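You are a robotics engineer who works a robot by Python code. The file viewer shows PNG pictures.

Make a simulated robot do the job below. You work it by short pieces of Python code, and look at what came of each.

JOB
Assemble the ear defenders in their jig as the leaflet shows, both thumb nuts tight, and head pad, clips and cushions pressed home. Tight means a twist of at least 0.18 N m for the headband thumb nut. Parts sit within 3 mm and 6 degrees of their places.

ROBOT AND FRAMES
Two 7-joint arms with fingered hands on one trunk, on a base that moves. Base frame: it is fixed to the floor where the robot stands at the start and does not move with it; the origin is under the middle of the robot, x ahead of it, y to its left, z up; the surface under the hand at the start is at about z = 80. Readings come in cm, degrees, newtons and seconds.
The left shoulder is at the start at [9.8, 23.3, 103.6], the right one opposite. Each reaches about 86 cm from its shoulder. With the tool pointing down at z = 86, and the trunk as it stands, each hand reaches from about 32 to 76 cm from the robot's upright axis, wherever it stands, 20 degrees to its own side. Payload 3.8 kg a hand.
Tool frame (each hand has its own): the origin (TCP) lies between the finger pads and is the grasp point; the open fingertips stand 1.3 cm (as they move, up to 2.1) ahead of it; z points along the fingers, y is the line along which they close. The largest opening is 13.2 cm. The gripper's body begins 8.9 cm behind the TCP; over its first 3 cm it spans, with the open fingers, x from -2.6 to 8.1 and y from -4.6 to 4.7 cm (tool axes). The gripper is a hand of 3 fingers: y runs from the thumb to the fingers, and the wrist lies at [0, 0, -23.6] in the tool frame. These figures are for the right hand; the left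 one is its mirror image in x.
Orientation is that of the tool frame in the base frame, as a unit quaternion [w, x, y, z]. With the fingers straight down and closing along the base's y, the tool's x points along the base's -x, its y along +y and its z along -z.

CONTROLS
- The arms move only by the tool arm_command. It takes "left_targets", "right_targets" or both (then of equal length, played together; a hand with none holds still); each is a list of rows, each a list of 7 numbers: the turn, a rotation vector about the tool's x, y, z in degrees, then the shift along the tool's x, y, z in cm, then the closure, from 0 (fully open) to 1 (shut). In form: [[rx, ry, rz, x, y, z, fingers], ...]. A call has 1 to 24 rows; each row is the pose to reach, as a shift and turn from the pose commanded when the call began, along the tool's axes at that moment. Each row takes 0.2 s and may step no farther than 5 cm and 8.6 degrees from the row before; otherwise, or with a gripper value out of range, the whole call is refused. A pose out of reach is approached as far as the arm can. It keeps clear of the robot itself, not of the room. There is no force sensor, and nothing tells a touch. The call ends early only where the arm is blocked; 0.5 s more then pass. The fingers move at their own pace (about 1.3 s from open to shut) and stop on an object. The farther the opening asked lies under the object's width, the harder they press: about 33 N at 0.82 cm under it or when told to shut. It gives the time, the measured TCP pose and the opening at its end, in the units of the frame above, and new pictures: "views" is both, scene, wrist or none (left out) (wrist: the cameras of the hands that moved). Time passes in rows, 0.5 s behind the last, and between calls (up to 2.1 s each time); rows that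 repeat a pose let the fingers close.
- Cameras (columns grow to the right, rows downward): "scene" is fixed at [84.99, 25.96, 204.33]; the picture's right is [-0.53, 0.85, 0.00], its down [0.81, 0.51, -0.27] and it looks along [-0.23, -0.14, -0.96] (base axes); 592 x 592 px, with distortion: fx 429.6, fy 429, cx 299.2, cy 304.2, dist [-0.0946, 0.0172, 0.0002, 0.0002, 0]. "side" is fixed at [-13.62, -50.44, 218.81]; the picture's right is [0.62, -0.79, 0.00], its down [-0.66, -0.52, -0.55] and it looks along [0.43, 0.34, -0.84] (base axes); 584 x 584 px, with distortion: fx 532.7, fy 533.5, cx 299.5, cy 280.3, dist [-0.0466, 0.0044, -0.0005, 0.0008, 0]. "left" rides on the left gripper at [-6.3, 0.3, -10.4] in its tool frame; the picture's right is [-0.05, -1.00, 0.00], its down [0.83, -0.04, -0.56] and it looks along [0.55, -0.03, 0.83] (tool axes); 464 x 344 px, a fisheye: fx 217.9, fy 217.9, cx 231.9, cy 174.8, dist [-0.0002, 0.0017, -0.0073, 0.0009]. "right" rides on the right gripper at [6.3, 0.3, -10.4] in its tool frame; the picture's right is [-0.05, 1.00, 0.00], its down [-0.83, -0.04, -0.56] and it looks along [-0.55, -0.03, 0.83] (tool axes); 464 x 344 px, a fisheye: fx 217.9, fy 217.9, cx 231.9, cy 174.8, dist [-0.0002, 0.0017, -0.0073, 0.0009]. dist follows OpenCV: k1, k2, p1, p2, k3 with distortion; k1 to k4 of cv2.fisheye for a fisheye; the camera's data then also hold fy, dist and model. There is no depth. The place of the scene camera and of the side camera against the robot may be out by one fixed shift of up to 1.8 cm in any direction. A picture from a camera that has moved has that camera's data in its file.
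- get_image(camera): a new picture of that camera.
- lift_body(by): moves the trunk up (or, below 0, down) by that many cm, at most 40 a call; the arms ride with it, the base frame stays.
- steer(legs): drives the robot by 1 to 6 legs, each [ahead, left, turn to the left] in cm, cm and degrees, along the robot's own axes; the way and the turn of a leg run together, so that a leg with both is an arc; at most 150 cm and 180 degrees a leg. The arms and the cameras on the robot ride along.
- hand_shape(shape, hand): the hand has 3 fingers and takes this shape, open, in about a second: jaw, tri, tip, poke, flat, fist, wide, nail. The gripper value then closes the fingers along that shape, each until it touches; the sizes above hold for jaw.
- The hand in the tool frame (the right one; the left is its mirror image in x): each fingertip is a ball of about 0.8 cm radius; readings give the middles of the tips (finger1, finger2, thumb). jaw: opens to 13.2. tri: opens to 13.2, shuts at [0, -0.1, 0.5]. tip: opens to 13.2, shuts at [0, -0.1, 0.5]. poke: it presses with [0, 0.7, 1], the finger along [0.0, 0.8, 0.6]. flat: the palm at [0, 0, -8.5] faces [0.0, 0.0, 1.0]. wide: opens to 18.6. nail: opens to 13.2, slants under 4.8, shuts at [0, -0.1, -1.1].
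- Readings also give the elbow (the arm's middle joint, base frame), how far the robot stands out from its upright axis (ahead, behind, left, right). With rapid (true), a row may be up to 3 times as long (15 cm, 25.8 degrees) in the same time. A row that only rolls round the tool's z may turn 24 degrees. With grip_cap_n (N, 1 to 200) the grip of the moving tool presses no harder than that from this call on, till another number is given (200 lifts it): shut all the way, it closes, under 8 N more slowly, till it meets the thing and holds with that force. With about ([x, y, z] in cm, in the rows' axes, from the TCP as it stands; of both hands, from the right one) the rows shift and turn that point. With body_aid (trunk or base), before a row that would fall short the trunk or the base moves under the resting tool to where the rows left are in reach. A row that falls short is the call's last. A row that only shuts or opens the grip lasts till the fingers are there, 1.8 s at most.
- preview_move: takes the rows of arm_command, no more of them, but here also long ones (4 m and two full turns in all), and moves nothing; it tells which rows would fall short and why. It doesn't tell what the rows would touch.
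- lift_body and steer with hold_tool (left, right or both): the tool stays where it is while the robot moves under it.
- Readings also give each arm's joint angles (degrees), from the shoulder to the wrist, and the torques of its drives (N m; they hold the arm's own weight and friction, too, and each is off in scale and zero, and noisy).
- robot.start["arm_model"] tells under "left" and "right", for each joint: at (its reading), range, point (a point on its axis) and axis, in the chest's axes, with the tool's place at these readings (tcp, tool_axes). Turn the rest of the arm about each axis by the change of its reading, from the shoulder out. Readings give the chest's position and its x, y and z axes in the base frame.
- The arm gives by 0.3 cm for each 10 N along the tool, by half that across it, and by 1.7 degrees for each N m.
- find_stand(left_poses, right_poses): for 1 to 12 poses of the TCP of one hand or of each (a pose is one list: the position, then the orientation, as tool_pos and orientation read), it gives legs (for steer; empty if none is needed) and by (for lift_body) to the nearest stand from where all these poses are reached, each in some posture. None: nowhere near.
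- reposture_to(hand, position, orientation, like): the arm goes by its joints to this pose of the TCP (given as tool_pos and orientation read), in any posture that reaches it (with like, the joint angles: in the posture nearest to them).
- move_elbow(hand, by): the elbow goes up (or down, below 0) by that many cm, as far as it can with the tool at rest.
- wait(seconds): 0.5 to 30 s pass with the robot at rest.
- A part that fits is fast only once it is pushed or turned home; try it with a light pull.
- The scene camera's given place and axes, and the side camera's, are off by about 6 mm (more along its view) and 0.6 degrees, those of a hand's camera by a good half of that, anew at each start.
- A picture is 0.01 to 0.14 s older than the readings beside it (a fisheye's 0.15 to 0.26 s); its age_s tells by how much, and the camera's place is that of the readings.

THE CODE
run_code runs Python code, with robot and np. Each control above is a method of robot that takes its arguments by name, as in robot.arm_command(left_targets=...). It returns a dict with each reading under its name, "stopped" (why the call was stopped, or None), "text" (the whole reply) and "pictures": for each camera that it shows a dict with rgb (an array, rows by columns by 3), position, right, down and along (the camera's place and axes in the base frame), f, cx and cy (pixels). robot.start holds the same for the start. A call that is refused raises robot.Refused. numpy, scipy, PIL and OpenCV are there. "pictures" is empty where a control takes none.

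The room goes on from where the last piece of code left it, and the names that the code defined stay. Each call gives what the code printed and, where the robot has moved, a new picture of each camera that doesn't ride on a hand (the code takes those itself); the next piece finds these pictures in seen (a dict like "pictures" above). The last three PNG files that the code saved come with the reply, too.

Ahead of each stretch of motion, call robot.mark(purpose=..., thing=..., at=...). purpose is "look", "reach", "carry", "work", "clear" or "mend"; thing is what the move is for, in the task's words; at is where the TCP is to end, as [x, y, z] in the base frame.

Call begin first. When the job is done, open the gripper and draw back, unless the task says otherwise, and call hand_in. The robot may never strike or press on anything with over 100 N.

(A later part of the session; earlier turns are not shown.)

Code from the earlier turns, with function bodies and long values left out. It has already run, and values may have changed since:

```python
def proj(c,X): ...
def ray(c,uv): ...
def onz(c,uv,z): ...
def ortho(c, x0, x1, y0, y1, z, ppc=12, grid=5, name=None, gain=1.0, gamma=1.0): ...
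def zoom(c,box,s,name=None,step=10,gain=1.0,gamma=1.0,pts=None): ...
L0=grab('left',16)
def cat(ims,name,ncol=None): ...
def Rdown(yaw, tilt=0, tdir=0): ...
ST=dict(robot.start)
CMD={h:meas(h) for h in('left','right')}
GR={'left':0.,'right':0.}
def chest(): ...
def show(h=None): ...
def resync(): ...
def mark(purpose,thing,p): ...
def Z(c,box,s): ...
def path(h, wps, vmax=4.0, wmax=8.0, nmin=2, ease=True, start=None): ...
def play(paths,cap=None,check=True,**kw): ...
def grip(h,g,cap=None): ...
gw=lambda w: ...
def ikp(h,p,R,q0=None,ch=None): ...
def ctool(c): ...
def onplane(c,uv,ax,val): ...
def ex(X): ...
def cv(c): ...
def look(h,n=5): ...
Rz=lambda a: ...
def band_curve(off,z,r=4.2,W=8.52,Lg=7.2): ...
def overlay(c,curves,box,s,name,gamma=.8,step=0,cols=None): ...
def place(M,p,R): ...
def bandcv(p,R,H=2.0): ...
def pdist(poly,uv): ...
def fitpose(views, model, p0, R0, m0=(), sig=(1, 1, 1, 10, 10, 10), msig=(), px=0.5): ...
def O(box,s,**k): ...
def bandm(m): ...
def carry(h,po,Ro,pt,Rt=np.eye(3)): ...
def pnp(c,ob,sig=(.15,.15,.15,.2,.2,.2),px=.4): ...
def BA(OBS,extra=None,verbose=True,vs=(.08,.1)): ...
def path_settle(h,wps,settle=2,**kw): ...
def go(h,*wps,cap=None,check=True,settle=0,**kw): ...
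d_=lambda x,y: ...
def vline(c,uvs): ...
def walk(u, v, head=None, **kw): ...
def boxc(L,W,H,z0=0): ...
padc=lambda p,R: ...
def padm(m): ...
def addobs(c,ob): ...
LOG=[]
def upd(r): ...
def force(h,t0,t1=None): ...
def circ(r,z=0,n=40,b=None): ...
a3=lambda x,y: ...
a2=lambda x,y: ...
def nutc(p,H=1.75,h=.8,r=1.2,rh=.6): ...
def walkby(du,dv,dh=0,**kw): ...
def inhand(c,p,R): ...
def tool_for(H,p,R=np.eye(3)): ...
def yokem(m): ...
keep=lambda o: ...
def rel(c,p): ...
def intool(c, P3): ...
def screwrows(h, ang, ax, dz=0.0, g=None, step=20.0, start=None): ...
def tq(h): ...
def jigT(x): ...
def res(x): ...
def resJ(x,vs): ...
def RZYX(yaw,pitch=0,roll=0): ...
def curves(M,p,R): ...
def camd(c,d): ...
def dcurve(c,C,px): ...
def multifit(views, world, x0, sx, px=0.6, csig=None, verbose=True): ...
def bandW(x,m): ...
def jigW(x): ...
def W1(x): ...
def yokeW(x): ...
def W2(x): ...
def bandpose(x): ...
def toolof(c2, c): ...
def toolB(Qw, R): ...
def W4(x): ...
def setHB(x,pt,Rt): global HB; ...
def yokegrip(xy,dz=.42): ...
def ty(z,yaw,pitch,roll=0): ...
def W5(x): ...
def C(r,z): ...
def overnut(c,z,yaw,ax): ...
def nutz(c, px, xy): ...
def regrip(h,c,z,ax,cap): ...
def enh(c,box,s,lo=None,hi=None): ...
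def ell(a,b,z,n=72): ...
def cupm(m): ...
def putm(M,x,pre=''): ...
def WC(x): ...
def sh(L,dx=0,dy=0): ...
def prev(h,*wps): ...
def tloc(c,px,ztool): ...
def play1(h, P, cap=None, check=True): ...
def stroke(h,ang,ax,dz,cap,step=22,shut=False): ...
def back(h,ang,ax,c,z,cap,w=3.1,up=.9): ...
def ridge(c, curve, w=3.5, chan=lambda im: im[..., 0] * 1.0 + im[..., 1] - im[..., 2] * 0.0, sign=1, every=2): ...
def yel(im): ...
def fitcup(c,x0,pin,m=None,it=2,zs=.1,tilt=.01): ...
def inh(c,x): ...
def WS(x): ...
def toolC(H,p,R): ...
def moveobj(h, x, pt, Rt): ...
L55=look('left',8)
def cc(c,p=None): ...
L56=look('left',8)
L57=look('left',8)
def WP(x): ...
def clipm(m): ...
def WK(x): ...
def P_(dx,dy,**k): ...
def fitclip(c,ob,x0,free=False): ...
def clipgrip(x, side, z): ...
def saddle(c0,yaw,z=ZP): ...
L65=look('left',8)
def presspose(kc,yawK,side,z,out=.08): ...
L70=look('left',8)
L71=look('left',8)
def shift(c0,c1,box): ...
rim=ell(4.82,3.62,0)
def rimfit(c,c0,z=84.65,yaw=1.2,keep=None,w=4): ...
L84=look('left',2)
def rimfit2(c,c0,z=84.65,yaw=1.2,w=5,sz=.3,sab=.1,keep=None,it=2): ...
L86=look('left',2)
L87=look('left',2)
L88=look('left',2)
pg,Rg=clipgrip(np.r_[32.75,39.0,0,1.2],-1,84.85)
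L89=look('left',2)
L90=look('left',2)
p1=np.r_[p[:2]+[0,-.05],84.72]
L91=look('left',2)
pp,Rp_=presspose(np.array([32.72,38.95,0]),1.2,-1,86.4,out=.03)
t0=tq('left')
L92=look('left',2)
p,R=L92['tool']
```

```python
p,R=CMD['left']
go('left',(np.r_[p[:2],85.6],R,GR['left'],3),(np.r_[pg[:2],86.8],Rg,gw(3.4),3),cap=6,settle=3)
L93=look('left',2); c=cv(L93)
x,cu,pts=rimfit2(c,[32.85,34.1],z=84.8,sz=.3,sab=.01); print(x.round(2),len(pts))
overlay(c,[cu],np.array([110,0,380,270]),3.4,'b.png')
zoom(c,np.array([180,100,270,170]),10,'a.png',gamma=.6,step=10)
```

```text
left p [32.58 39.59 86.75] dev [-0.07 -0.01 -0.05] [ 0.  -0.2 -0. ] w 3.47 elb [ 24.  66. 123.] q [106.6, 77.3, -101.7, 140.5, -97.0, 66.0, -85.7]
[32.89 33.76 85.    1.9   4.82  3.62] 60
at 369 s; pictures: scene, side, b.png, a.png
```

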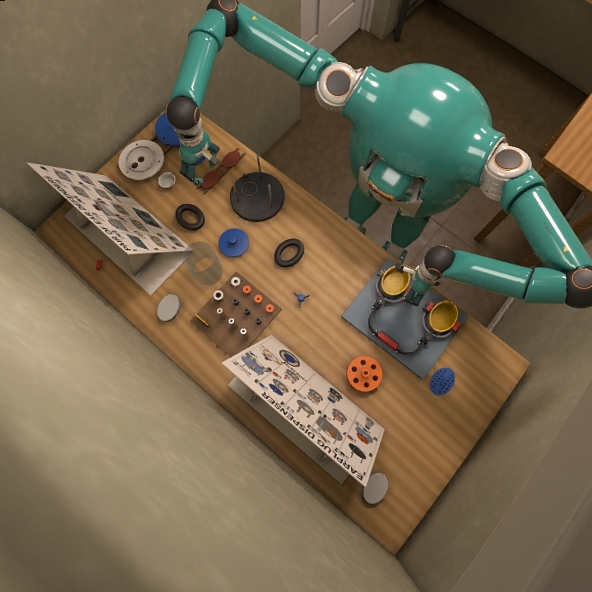

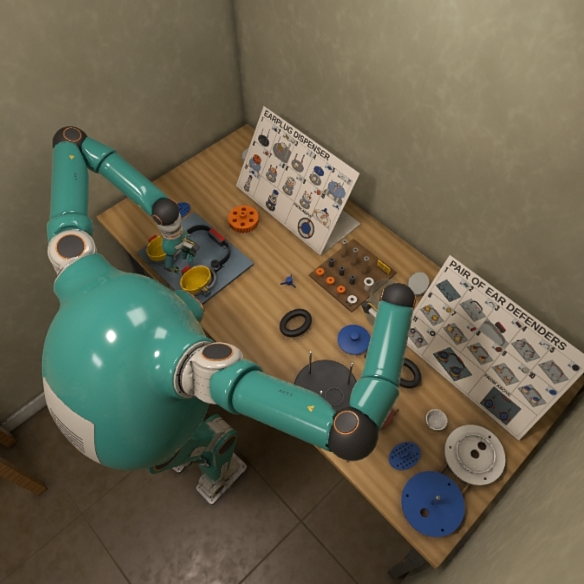

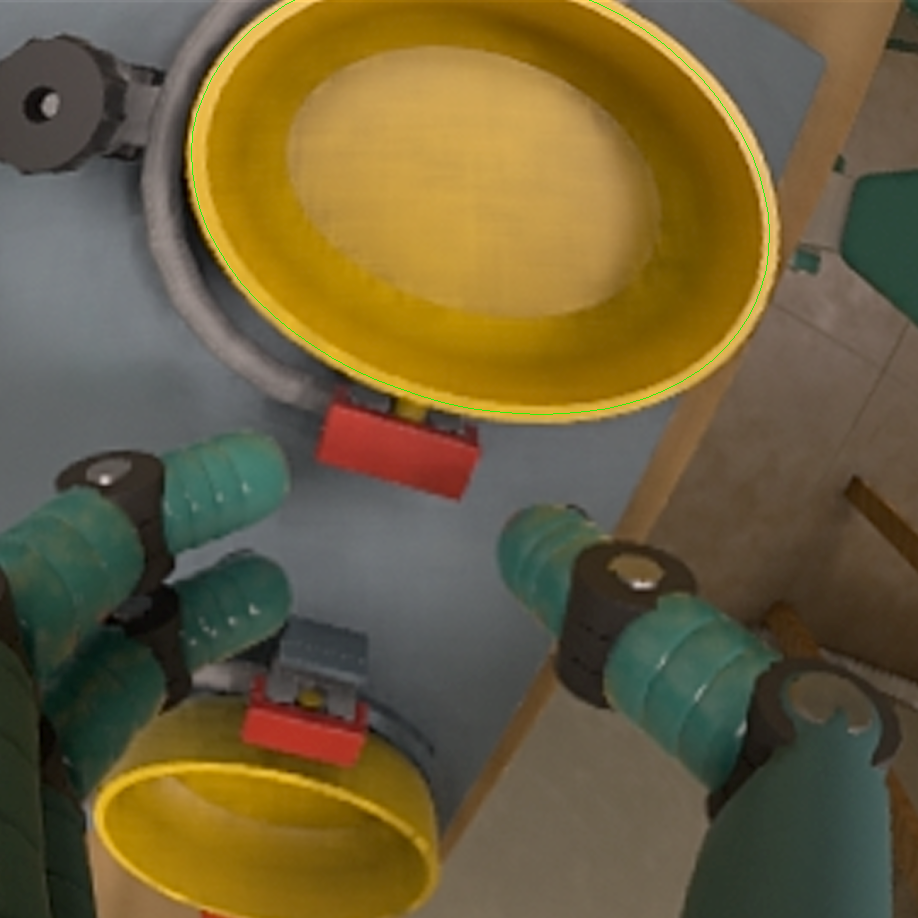

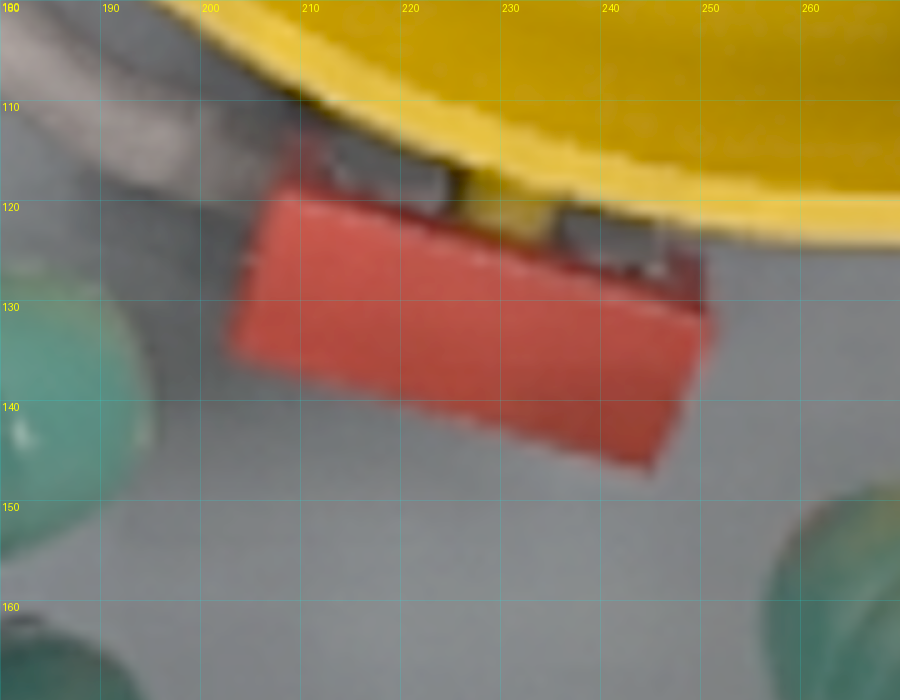

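```python
def rimfit6(c,c0,z=84.9,yaw=1.2,w=5,sz=.3,st=6,it=2,keep=None):
    x=np.r_[c0,z,yaw,0,0]; im=c['rgb'].astype(float)
    wf=lambda x:dict(rim=rim@RZYX(*x[3:6]).T+x[:3])
    x00=x.copy()
    for i in range(it):
        pts=ridge(c,wf(x)['rim'],w=w if i==0 else 3,every=1)
        px=lambda q:im[int(round(q[1])),int(round(q[0]))]
        pts=[q for q in pts if px(q)[0]>150 and px(q)[2]<.72*px(q)[0] and px(q)[1]>.68*px(q)[0]]
        if keep: pts=[q for q in pts if keep(q)]
        x=multifit([(c,[('rim',q) for q in pts])],wf,x00,[1,1,sz,3,st,st],csig=[[1e-3]*6],verbose=False)[0]
    return x,wf(x)['rim'],pts
for k,c0 in ((L84,[32.9,34.2]),(L86,[32.9,34.2]),(L87,[32.9,34.2]),(L88,[32.9,34.2]),(L91,[32.9,34.2]),(L92,[32.9,33.8]),(L93,[32.9,33.8])):
    x,cu,pts=rimfit6(cv(k),c0); print(x.round(2),len(pts))
ob=O((180,100),10,tpm=[(281,188)],tmm=[(716,322)],tpp=[(229,355)],tmp=[(653,476)])
print(fitclip(c,ob,np.r_[32.8,39,83.45,1.2,0,0]).round(2), fitclip(c,ob,np.r_[32.8,39,83.45,1.2,0,0],True).round(2))
cat([zoom(cv(k),np.array([270,0,370,70]),6,None,gamma=.7,step=10) for k in (L88,L92)],'a.png')
S=look('scene',3); zoom(cv(S),np.array([365,255,470,350]),9,'b.png',gamma=.7,step=0)
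```

```text
[32.95 34.35 84.94  0.79  0.3  -6.56] 57
[33.19 34.31 84.86  2.46  7.58 -3.53] 54
[33.03 34.26 84.94  1.94  0.96 -0.99] 60
[32.95 34.2  84.99  0.99 -0.64 -0.49] 55
[32.95 34.32 84.99  1.38  2.7  -1.83] 57
[33.05 33.82 84.97  2.15  5.88 -2.12] 49
[32.96 33.91 84.96  2.12  2.72 -6.97] 60
[32.74 38.71 83.44  1.25 -0.    0.  ] [32.78 38.81 83.34  0.17 -2.96  3.1 ]
at 369 s; pictures: a.png, b.png
```

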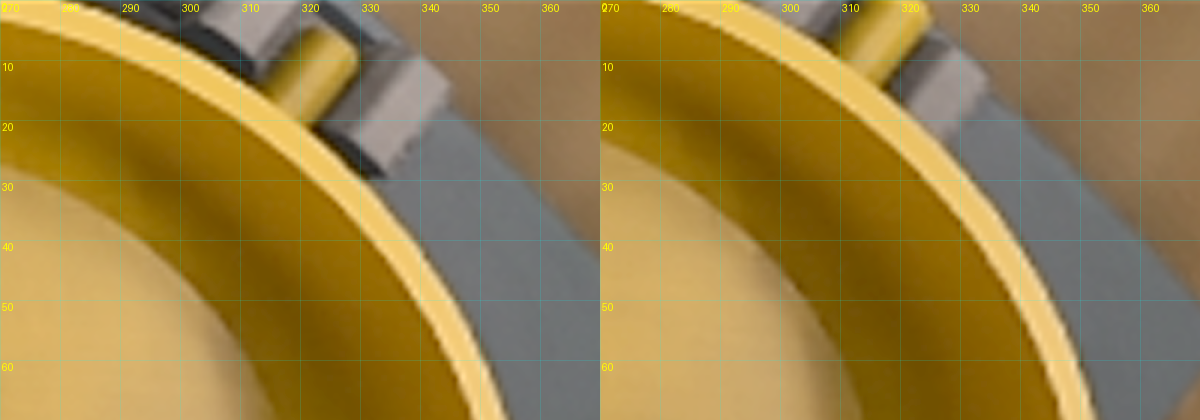

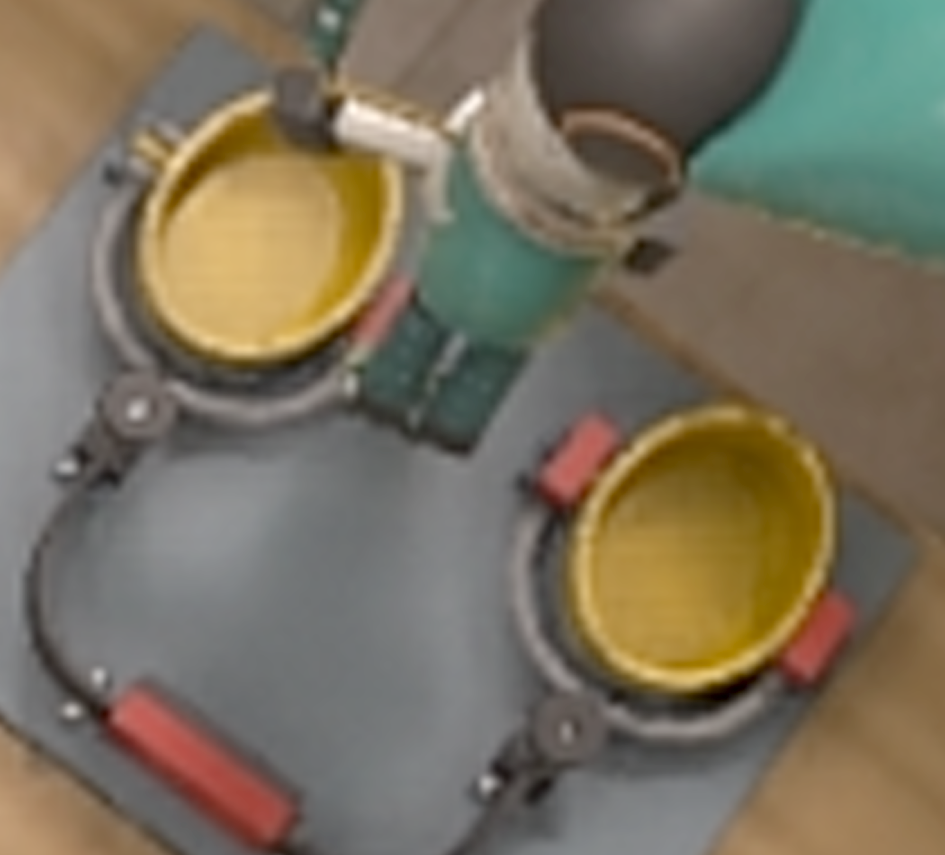

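```python
cat([ortho(cv(k),29,44,29,49,83.2,ppc=32,grid=1,gamma=.7) for k in (L84,L93)],'a.png')
cat([ortho(cv(k),29,44,29,49,84.5,ppc=32,grid=1,gamma=.7) for k in (L87,L93)],'b.png')
```

```text
at 369 s; pictures: a.png, b.png
```

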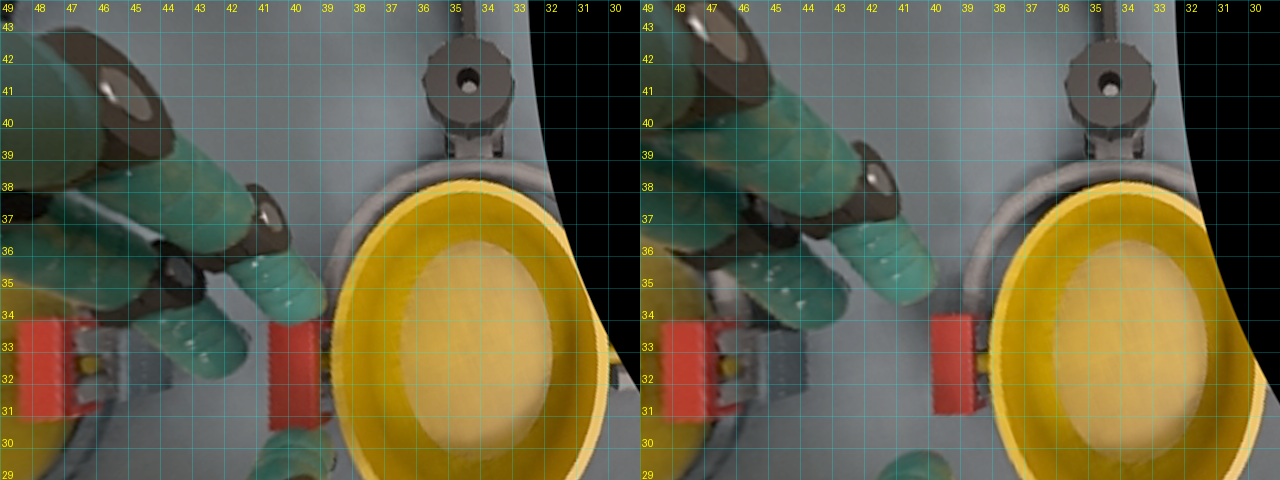

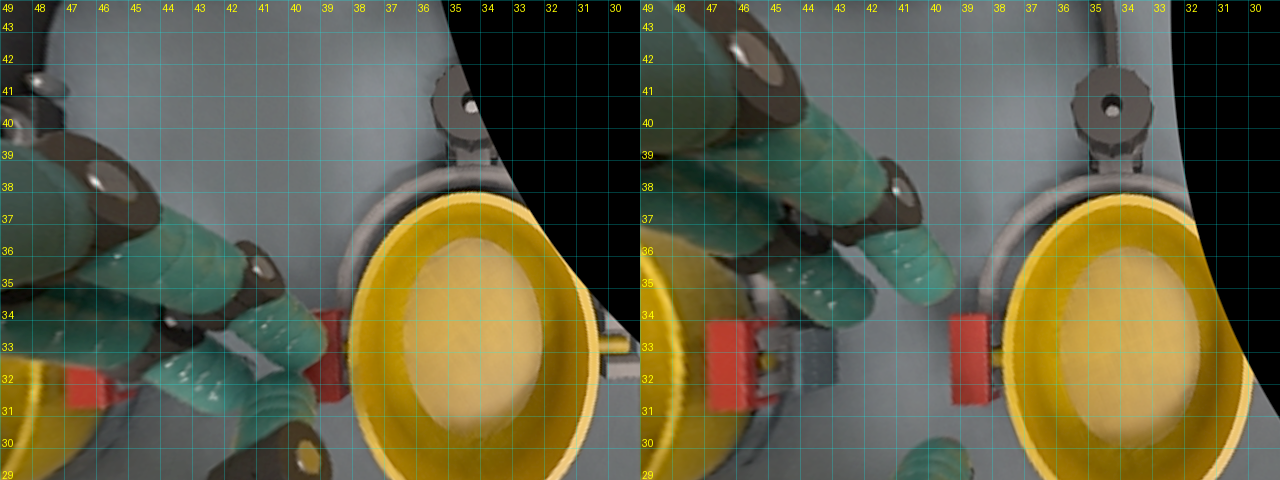

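```python
def tlocx(c,px,xt):
    p,R=c['tool']; k=cv(c); o=R.T@(np.array(k['position'])-p); v=R.T@ray(k,px)[0]; return o+v*(xt-o[0])/v[0]
for nm,px,xt in (('f dist',(140.9,138.8),-2.2),('t dist',(296.8,168.5),-1.0),('t mid',(351.8,206.5),-1.1)):
    print(nm,tlocx(L93,px,xt).round(2))
# pictures with wide openings
for i in range(0,94):
    k=globals().get('L%d'%i)
    if k is None: continue
print([ (i,LOG[i]['left_gripper_width'],LOG[i]['left_shape']) for i in range(len(LOG)) if LOG[i]['left_gripper_width']>6][:60])
cat([zoom(cv(k),np.array([0,0,464,344]),1.4,None,gamma=.7,step=50) for k in (L0,L55,L56,L57)],'a.png',2)
```

```text
f dist [-2.2   3.77 -1.7 ]
t dist [-1.   -3.43 -1.79]
t mid [-1.1  -5.08 -4.57]
[(30, 12.54, 'jaw'), (31, 13.09, 'jaw'), (135, 11.7, 'jaw'), (136, 10.93, 'jaw'), (137, 9.25, 'jaw'), (138, 8.95, 'jaw'), (139, 8.91, 'jaw'), (140, 10.02, 'jaw'), (141, 13.21, 'jaw'), (142, 13.21, 'tip')]
at 369 s; pictures: a.png
```

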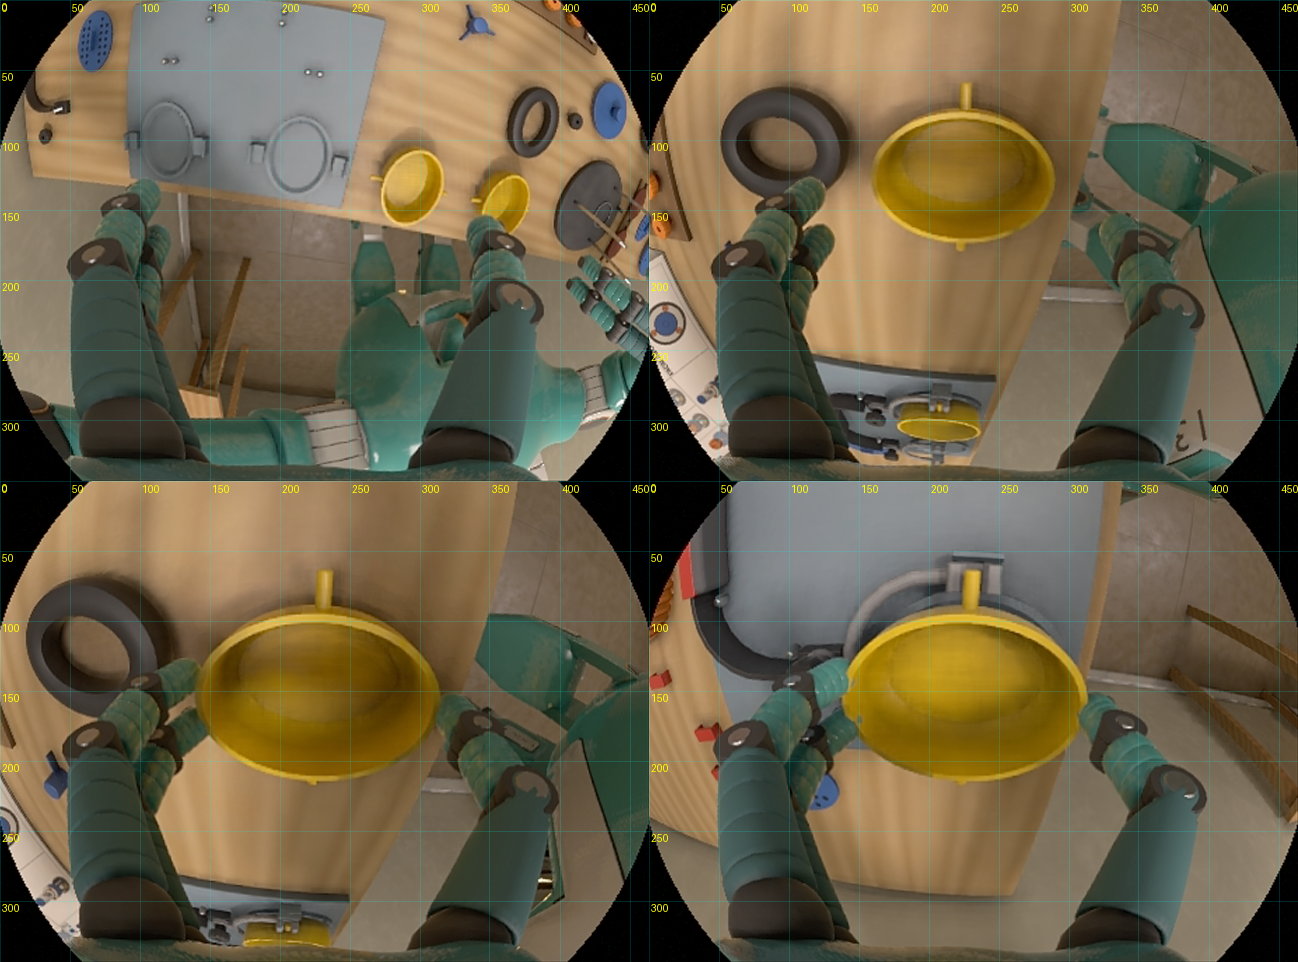

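```python
TH=np.array(ST['left_fingertips'][2]); print(ST['left_fingertips'])
TH=np.array([0,-2.6,.42])
R=Rdown(-66); off=np.array([.07,.01,.05])
tp=lambda q:np.array(q)-R@TH+off
print([ (tp([32.9,35.8,84.7])+R@np.array(t)).round(2) for t in ST['left_fingertips']])
mark('mend','right cup: nudge it back between its saddles',tp([32.9,36.82,84.7]))
t0=tq('left')
go('left',(tp([32.9,35.7,86.4]),R,GR['left'],6),(tp([32.9,35.8,84.7]),R,GR['left'],4),(tp([32.9,36.2,84.7]),R,GR['left'],2),(tp([32.9,36.8,84.7]),R,GR['left'],1),settle=2)
print(force('left',t0).round(1))
L94=look('left',2); c=cv(L94)
x,cu,pts=rimfit2(c,[32.9,34.15],z=84.9,sz=.1,sab=.01); print(x.round(2),len(pts))
overlay(c,[cu],np.array([140,0,420,270]),3.4,'b.png')
```

```text
[[-1.32, 2.51, 0.5], [1.24, 2.48, 0.54], [-0.06, -2.63, 0.34]]
[array([38.18, 36.68, 84.67]), array([37.11, 39.01, 84.63]), array([32.97, 35.74, 84.83])]
left p [35.29 37.82 85.05] dev [-0.05 -0.05 -0.12] [ 0.1 -0.1 -0.1] w 3.47 elb [ 27.  64. 121.] q [104.6, 70.7, -100.6, 134.3, -97.5, 65.6, -77.9]
[ 0.3 -1.2 -5.3]
[32.89 33.96 84.99  0.38  4.83  3.6 ] 49
at 370 s; pictures: scene, side, b.png
```

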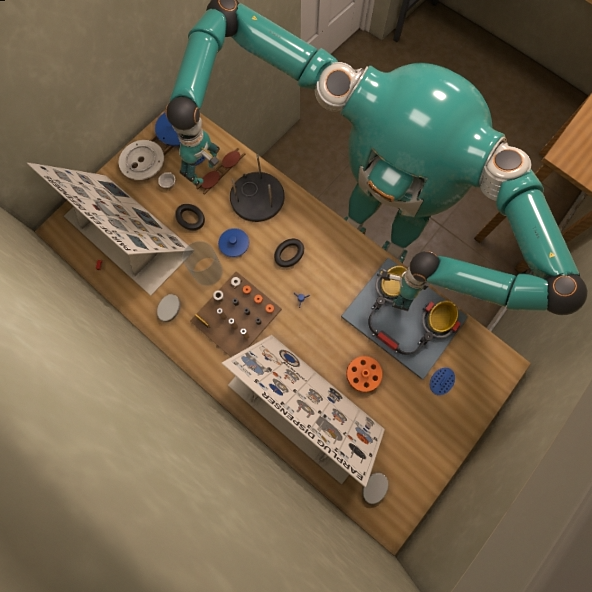

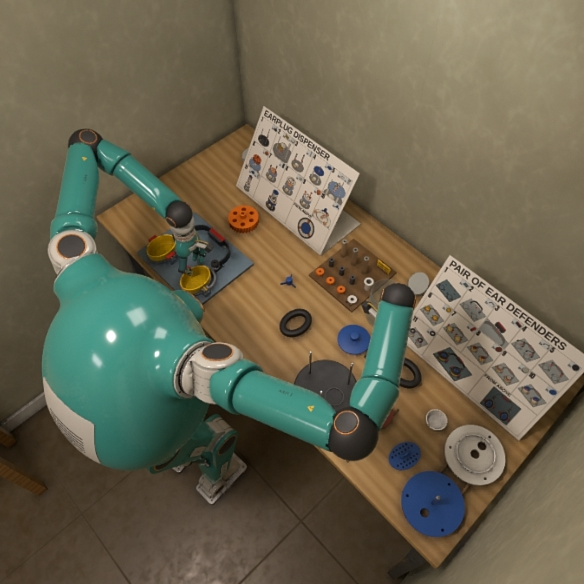

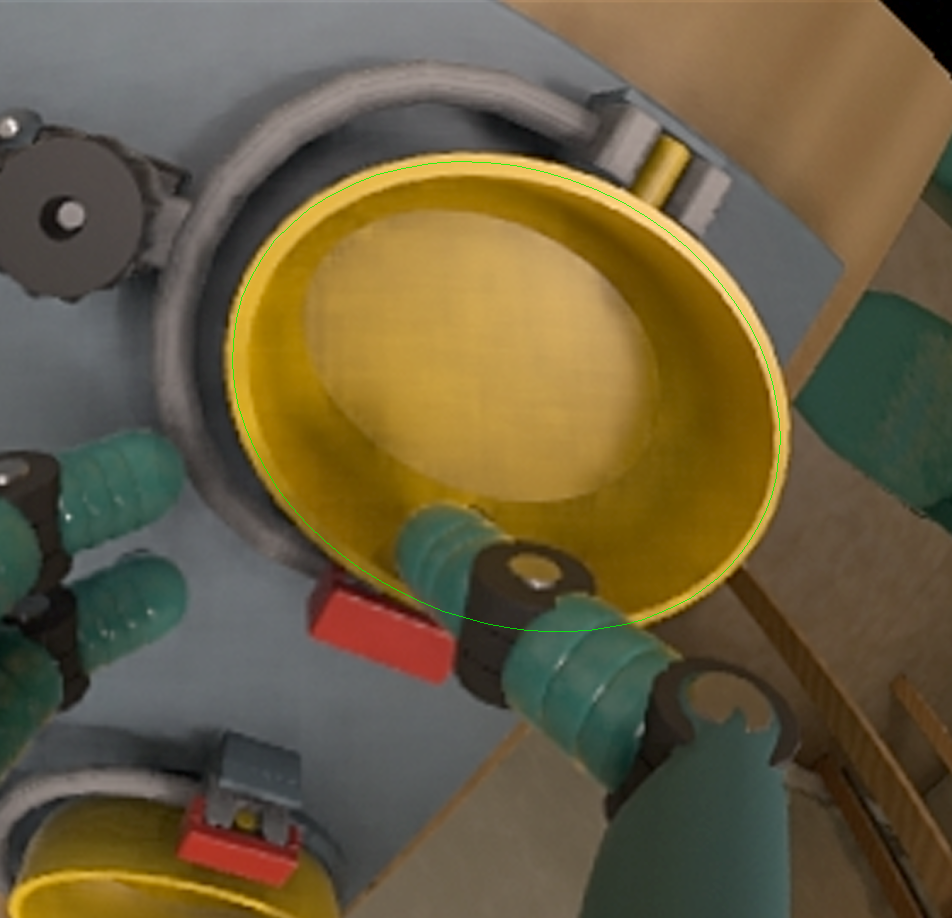

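```python
ob=O((140,0),3.4,tpm=[(334,583)],tpp=[(309,636)],tmp=[(446,683)])
print(fitclip(c,ob,np.r_[32.8,38.9,83.45,1.2,0,0]).round(2))
print(onz(c,[(140+62/3.4,216/3.4)],84.7).round(2))
cat([ortho(c,29,37,27,42,83.95,ppc=50,grid=1,gamma=.7),ortho(cv(L88),29,37,27,42,83.95,ppc=50,grid=1,gamma=.7)],'a.png',1)
```

```text
[32.74 38.69 83.46  3.51  0.    0.  ]
[[40.59 34.27 84.7 ]]
at 370 s; pictures: a.png
```

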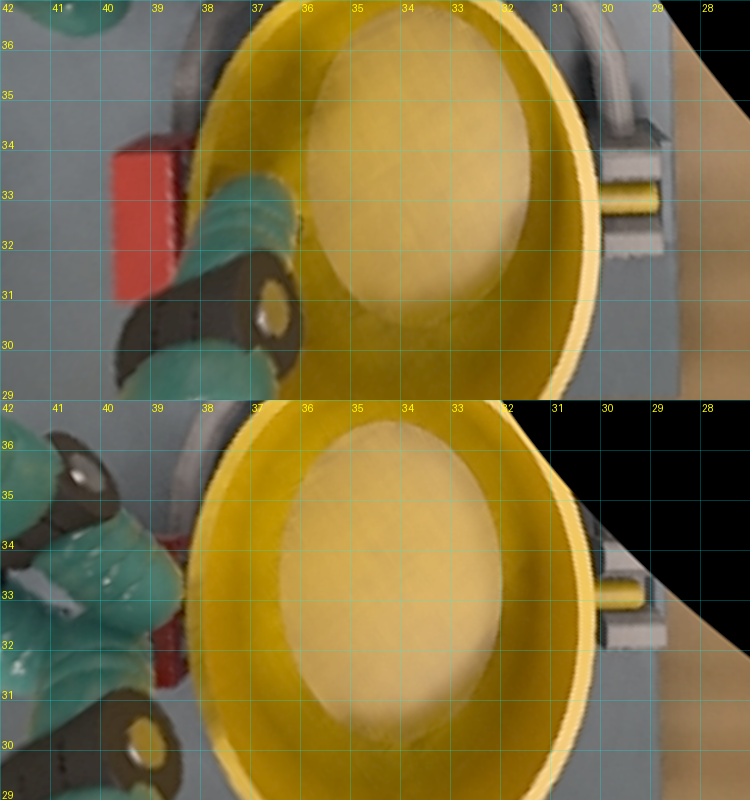

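```python
p,R=CMD['left']
go('left',(p+[0,.19,0],R,GR['left'],1),settle=1)
L95=look('left',2); c=cv(L95)
x,cu,pts=rimfit2(c,[32.9,34.15],z=84.9,sz=.1,sab=.01); print(x.round(2),len(pts))
pg,Rg=clipgrip(np.r_[32.75,38.85,0,1.2],-1,84.85)
mark('mend','third red clip: try it and set it right',pg)
go('left',(p+[0,-.2,1.8],R,GR['left'],4),(pg+[0,0,1.8],Rg,GR['left'],6),(pg,Rg,GR['left'],3),settle=2)
L96=look('left',2); c=cv(L96)
x,cu,pts=rimfit2(c,[32.9,34.15],z=84.9,sz=.1,sab=.01); print(x.round(2),len(pts))
cat([zoom(cv(k),np.array([185,110,265,180]),7.5,None,gamma=.6,step=10) for k in (L86,L96)],'b.png')
ortho(cv(L95),29,37,27,42,83.95,ppc=50,grid=1,gamma=.7,name='a.png')
```

```text
left p [35.34 38.08 85.05] dev [-0.    0.02 -0.12] [ 0.1 -0.1 -0.1] w 3.47 elb [ 27.  64. 121.] q [104.5, 71.0, -100.7, 134.3, -97.6, 65.6, -78.3]
[32.91 34.22 84.83  3.24  4.83  3.6 ] 45
left p [32.71 39.5  84.93] dev [0.05 0.05 0.08] [-0.1 -0.2  0.2] w 3.48 elb [ 25.  65. 121.] q [105.6, 75.8, -103.5, 140.1, -100.5, 64.7, -84.2]
[32.89 34.29 84.87  1.97  4.82  3.61] 50
at 372 s; pictures: scene, side, b.png, a.png
```

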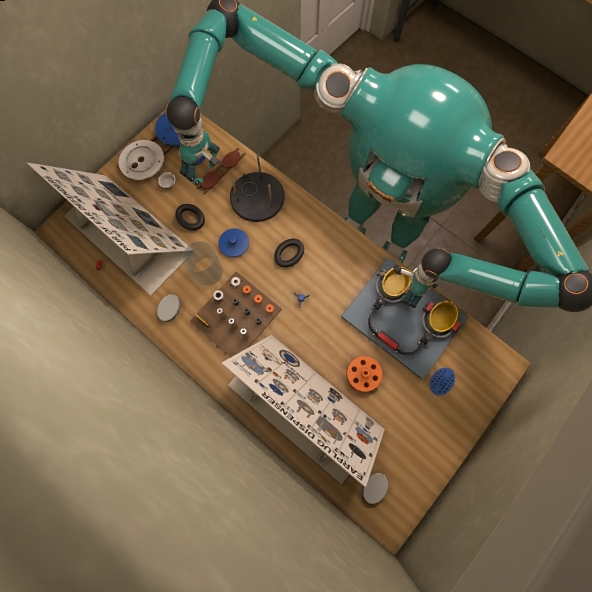

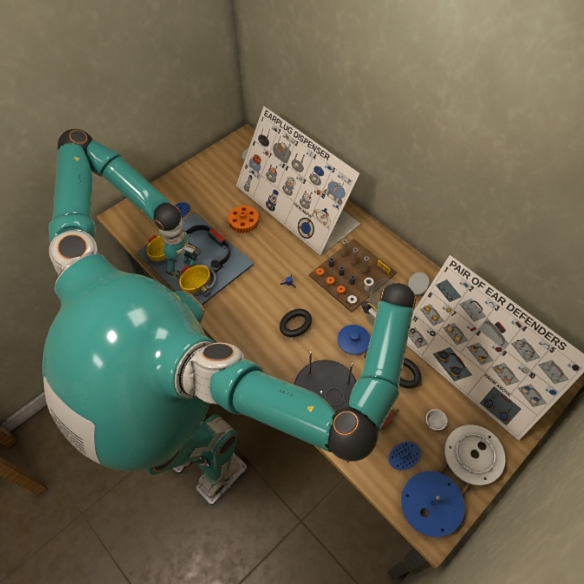

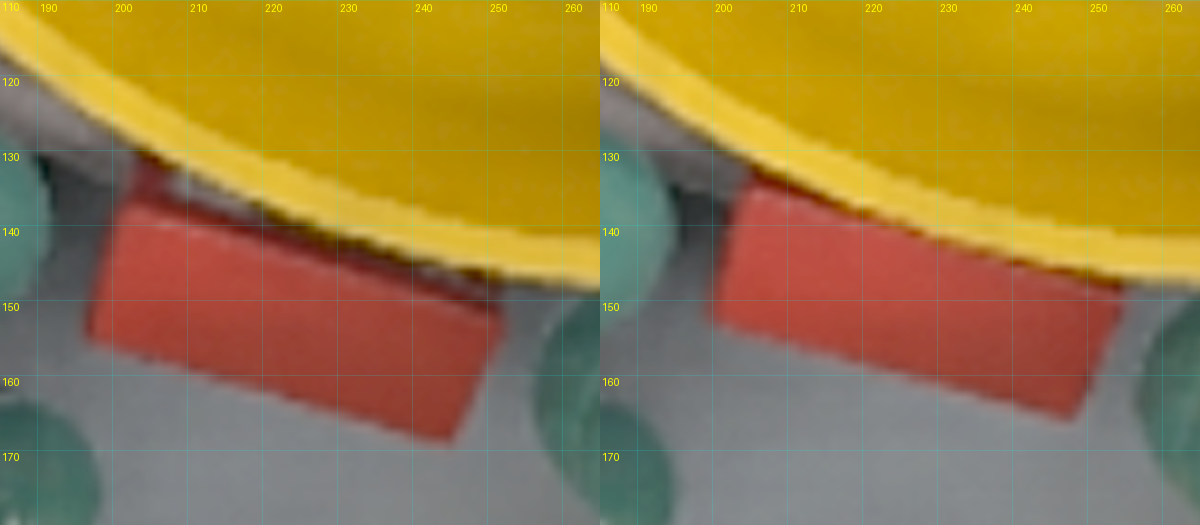

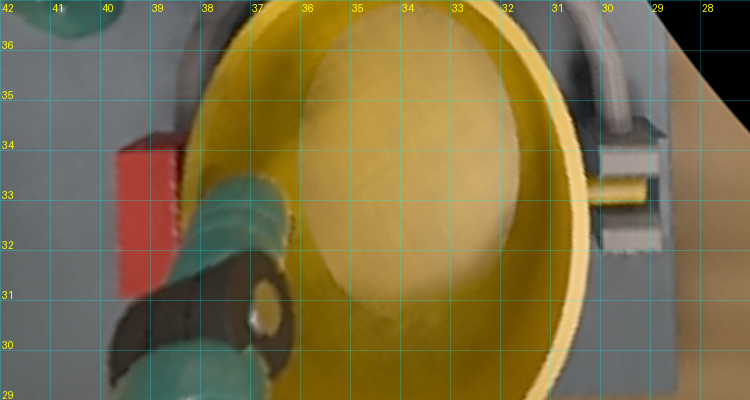

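```python
grip('left',gw(1.4),6); t0=tq('left')
L97=look('left',2)
go('left',(pg+[0,0,.45],Rg,GR['left'],2),settle=2); print(force('left',t0).round(1))
L98=look('left',2)
cat([zoom(cv(k),np.array([165,100,275,190]),6,None,gamma=.7,step=10) for k in (L97,L98)],'a.png')
for b in ((270,120,300,150),(175,105,200,130),(210,140,250,172),(70,10,125,55)): print(b,shift(L97,L98,b))
```

```text
left p [32.73 39.48 84.94] dev [0.08 0.03 0.09] [ 0.1 -0.1  0.2] w 2.4 elb [ 25.  65. 121.] q [105.6, 75.8, -103.5, 140.1, -100.5, 64.7, -84.1]
  tips [[-1.15, 2.01, 0.45], [1.25, 1.57, 0.38], [-0.04, -2.14, 0.37]]
left p [32.63 39.47 85.22] dev [-0.02  0.02 -0.08] [ 0.1 -0.1  0.2] w 2.36 elb [ 25.  65. 122.] q [106.1, 76.0, -103.1, 140.3, -99.8, 65.1, -84.2]
[ 0.   0.7 -1.6]
(270, 120, 300, 150) [-0.03 -0.04]
(175, 105, 200, 130) [0.32 1.49]
(210, 140, 250, 172) [-0.03  0.14]
(70, 10, 125, 55) [-0.79  0.63]
at 374 s; pictures: scene, side, a.png
```

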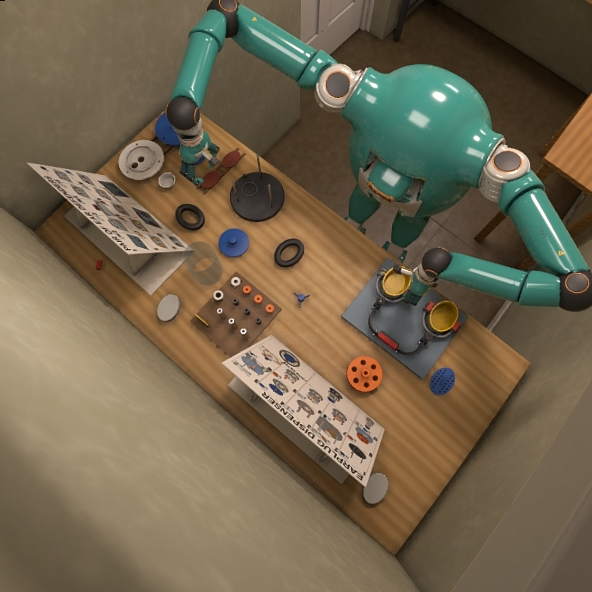

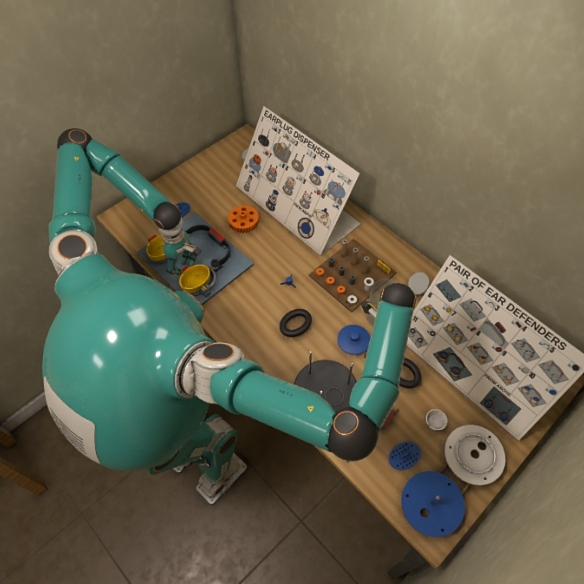

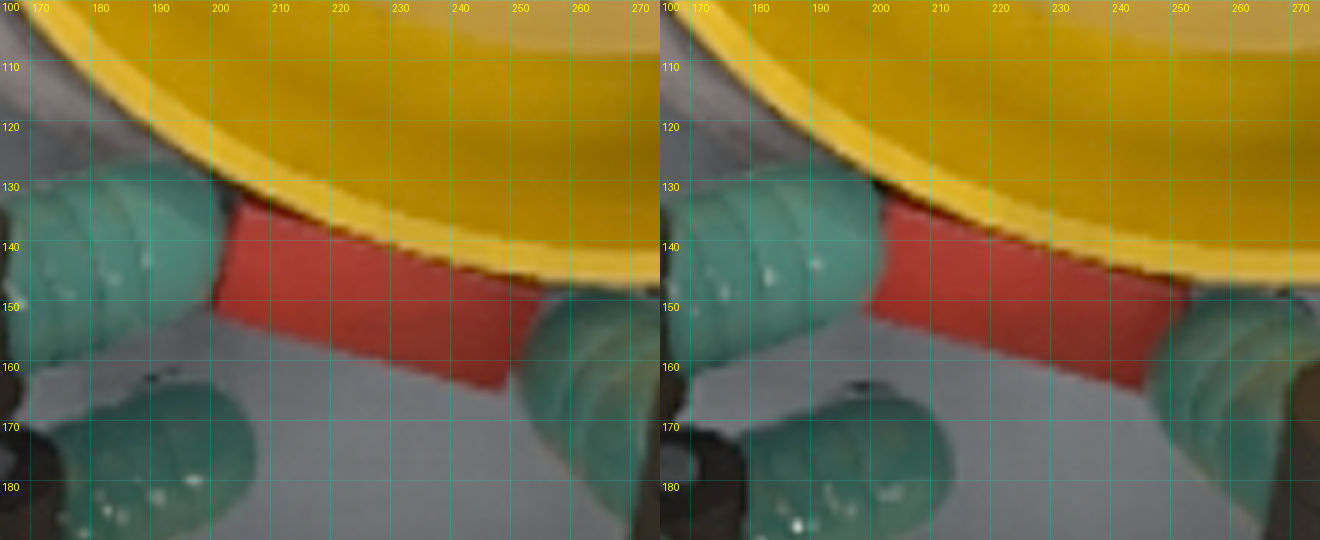

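```python
for a,b_ in ((L97,L98),(L89,L90)):
    print([shift(a,b_,b).tolist() for b in ((275,125,300,150),(185,195,220,212),(170,255,240,290),(270,175,300,205),(330,5,375,40))])
print(proj(cv(L97),np.array([[32.5,45.6,82.5],[32.4,54.8,84.7]]))-proj(cv(L98),np.array([[32.5,45.6,82.5],[32.4,54.8,84.7]])))
cat([zoom(cv(k),np.array([60,0,400,344]),2,None,gamma=.7,step=0) for k in (L97,L98)],'b.png')
```

```text
[[-0.0, -0.09], [-0.0, -0.65], [-0.02, -1.23], [-4.3, -0.07], [-0.27, 1.21]]
[[0.26, 8.99], [-0.04, -3.18], [-0.19, -3.27], [-2.72, -0.67], [0.22, 6.05]]
[[-0.37000934  4.22797937]
 [-0.29918297  4.1164426 ]]
at 374 s; pictures: b.png
```

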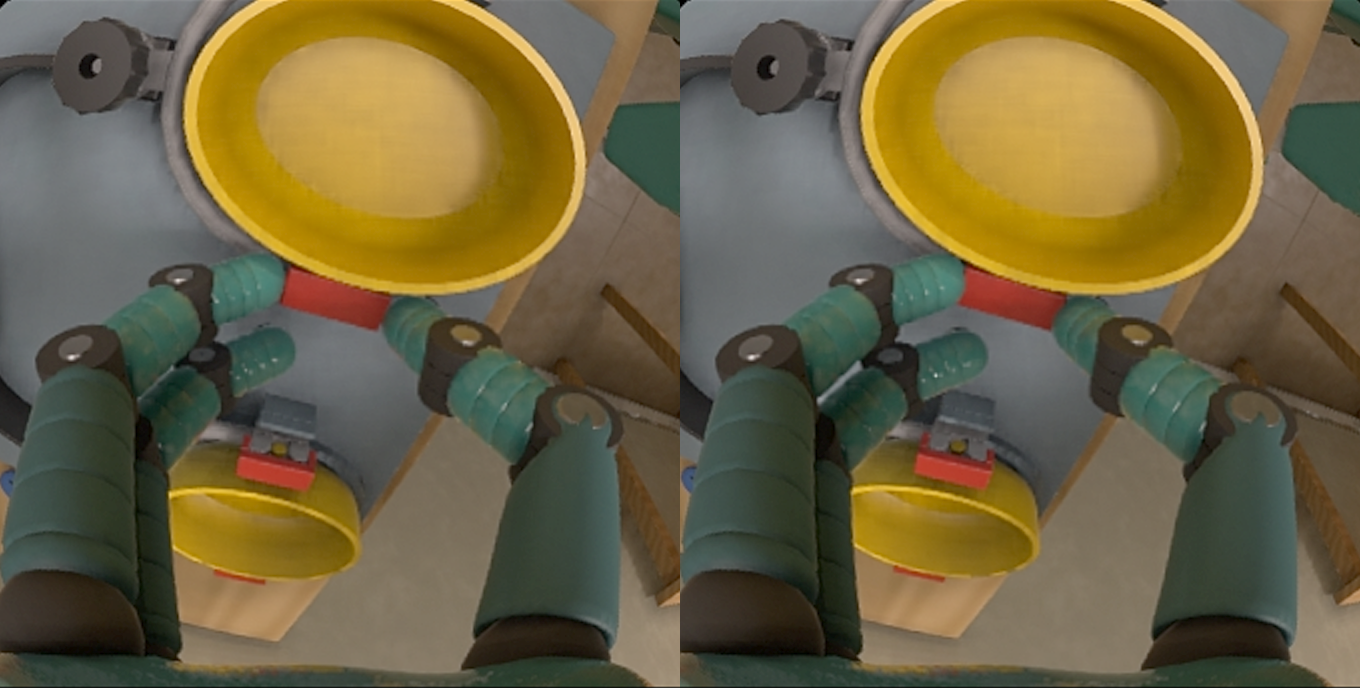

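```python
boxes={'stool':((355,140,395,175),None),'tablecorner':((183,305,215,325),[25,82,80]),'jigcorner':((352,8,375,30),[27,27.7,81.17]),'rest':((190,194,222,206),[32.5,45.4,81.3]),'Lmclip':((178,222,220,246),[32.5,46.4,84.5]),'rimfar':((330,40,360,100),[28.3,33,84.9]),'rimnear':((255,135,300,150),[31,37.6,84.9]),'floorcup':((185,30,215,80),None),'nut':((85,10,130,58),[40.5,34.3,84.7])}
for n,(b,P) in boxes.items(): print(n,shift(L97,L98,b),shift(L89,L90,b),shift(L96,L97,b))
print(L97.get('age_s'),L98.get('age_s'))
```

```text
stool [-0.19 -0.  ] [-0.07 -0.06] [-0.    0.02]
tablecorner [-0.04 -1.66] [ 0.   -2.21] [-0.   -0.11]
jigcorner [-1.77  1.51] [0.   2.05] [ 1.   -0.35]
rest [-0.13  0.04] [-0.03 -0.4 ] [ 0.09 -0.48]
Lmclip [-0.33 -1.23] [-0.42 -3.69] [ 0.2  -0.44]
rimfar [-1.19  0.24] [-4.48 -0.41] [-0.08  0.19]
rimnear [-0.   -0.04] [-0.12 -3.57] [ 0.05 -0.45]
floorcup [-0.01 -0.48] [-0.  -0.6] [ 0.17 -1.88]
nut [-0.94  0.55] [ 1.58 -0.06] [ 0.87 -0.28]
0.237 0.24
at 374 s; pictures: none, as the robot has not moved
```

```python
mark('clear','third red clip',[36,45,98])
go('left',(pg+[0,0,-.08],Rg,GR['left'],2))
grip('left',gw(3.6),6)
L99=look('left',2)
go('left',(pg+[0,0,3],Rg,GR['left'],8),([35,42,94],Rdown(-80),GR['left'],18),settle=2)
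L100=look('left',3); c=cv(L100)
cat([ortho(c,25,52,25,60,84.5,ppc=26,grid=1,gamma=.7)],'a.png')
zoom(c,np.array([0,0,464,344]),2,'b.png',gamma=.7,step=0)
```

```text
left p [32.69 39.42 84.72] dev [ 0.04 -0.03 -0.05] [-0.1 -0.2  0.2] w 2.37 elb [ 25.  65. 122.] q [105.3, 75.6, -103.4, 140.1, -100.9, 64.7, -83.9]
left p [32.63 39.52 84.67] dev [-0.02  0.07 -0.1 ] [ 0.1 -0.1  0.2] w 3.58 elb [ 25.  65. 122.] q [105.2, 75.6, -103.4, 140.1, -100.9, 64.7, -83.8]
  tips [[-1.23, 2.6, 0.52], [1.18, 2.49, 0.52], [0.03, -2.71, 0.42]]
left p [35.08 41.87 93.9 ] dev [ 0.08 -0.13 -0.1 ] [ 0.2 -0.2 -0.1] w 3.66 elb [ 20.  66. 126.] q [115.6, 84.7, -97.1, 136.4, -81.2, 72.6, -105.4]
at 377 s; pictures: scene, side, a.png, b.png
```

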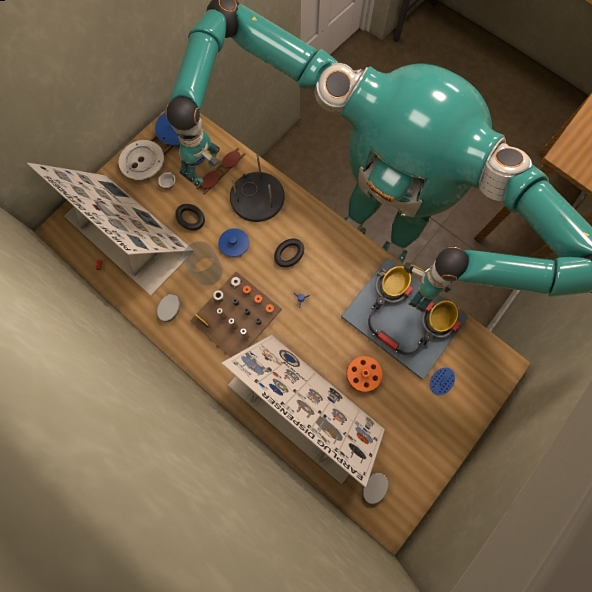

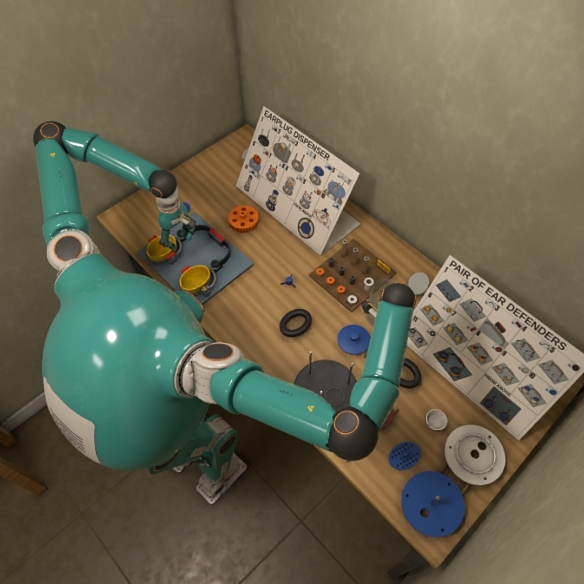

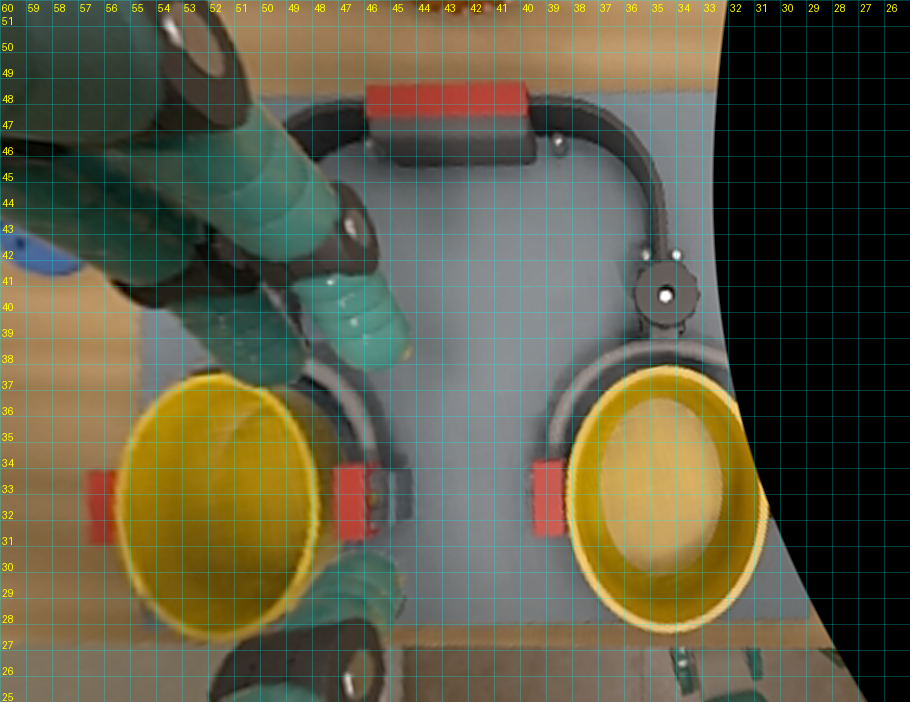

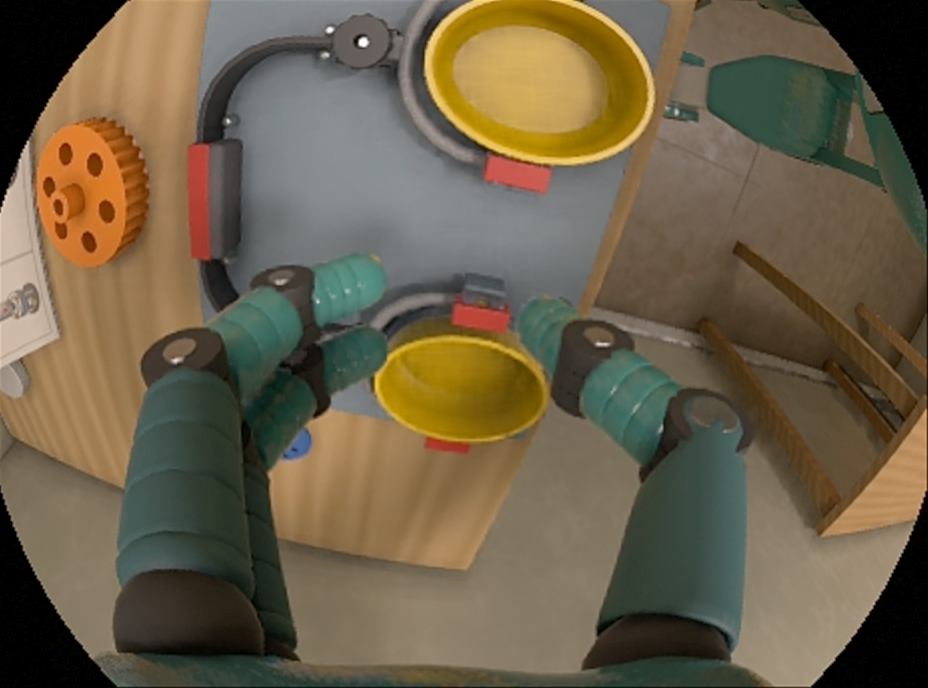

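```python
S=look('scene',6); D=look('side',6)
zoom(cv(S),np.array([15,140,215,335]),5,'a.png',gamma=.7,step=10)
ortho(cv(S),55,98,-70,0,80.6,ppc=14,grid=5,gamma=.7,name='b.png')
zoom(cv(D),np.array([370,240,584,460]),4.3,'c.png',gamma=.7,step=10)
```

```text
at 377 s; pictures: a.png, b.png, c.png
```

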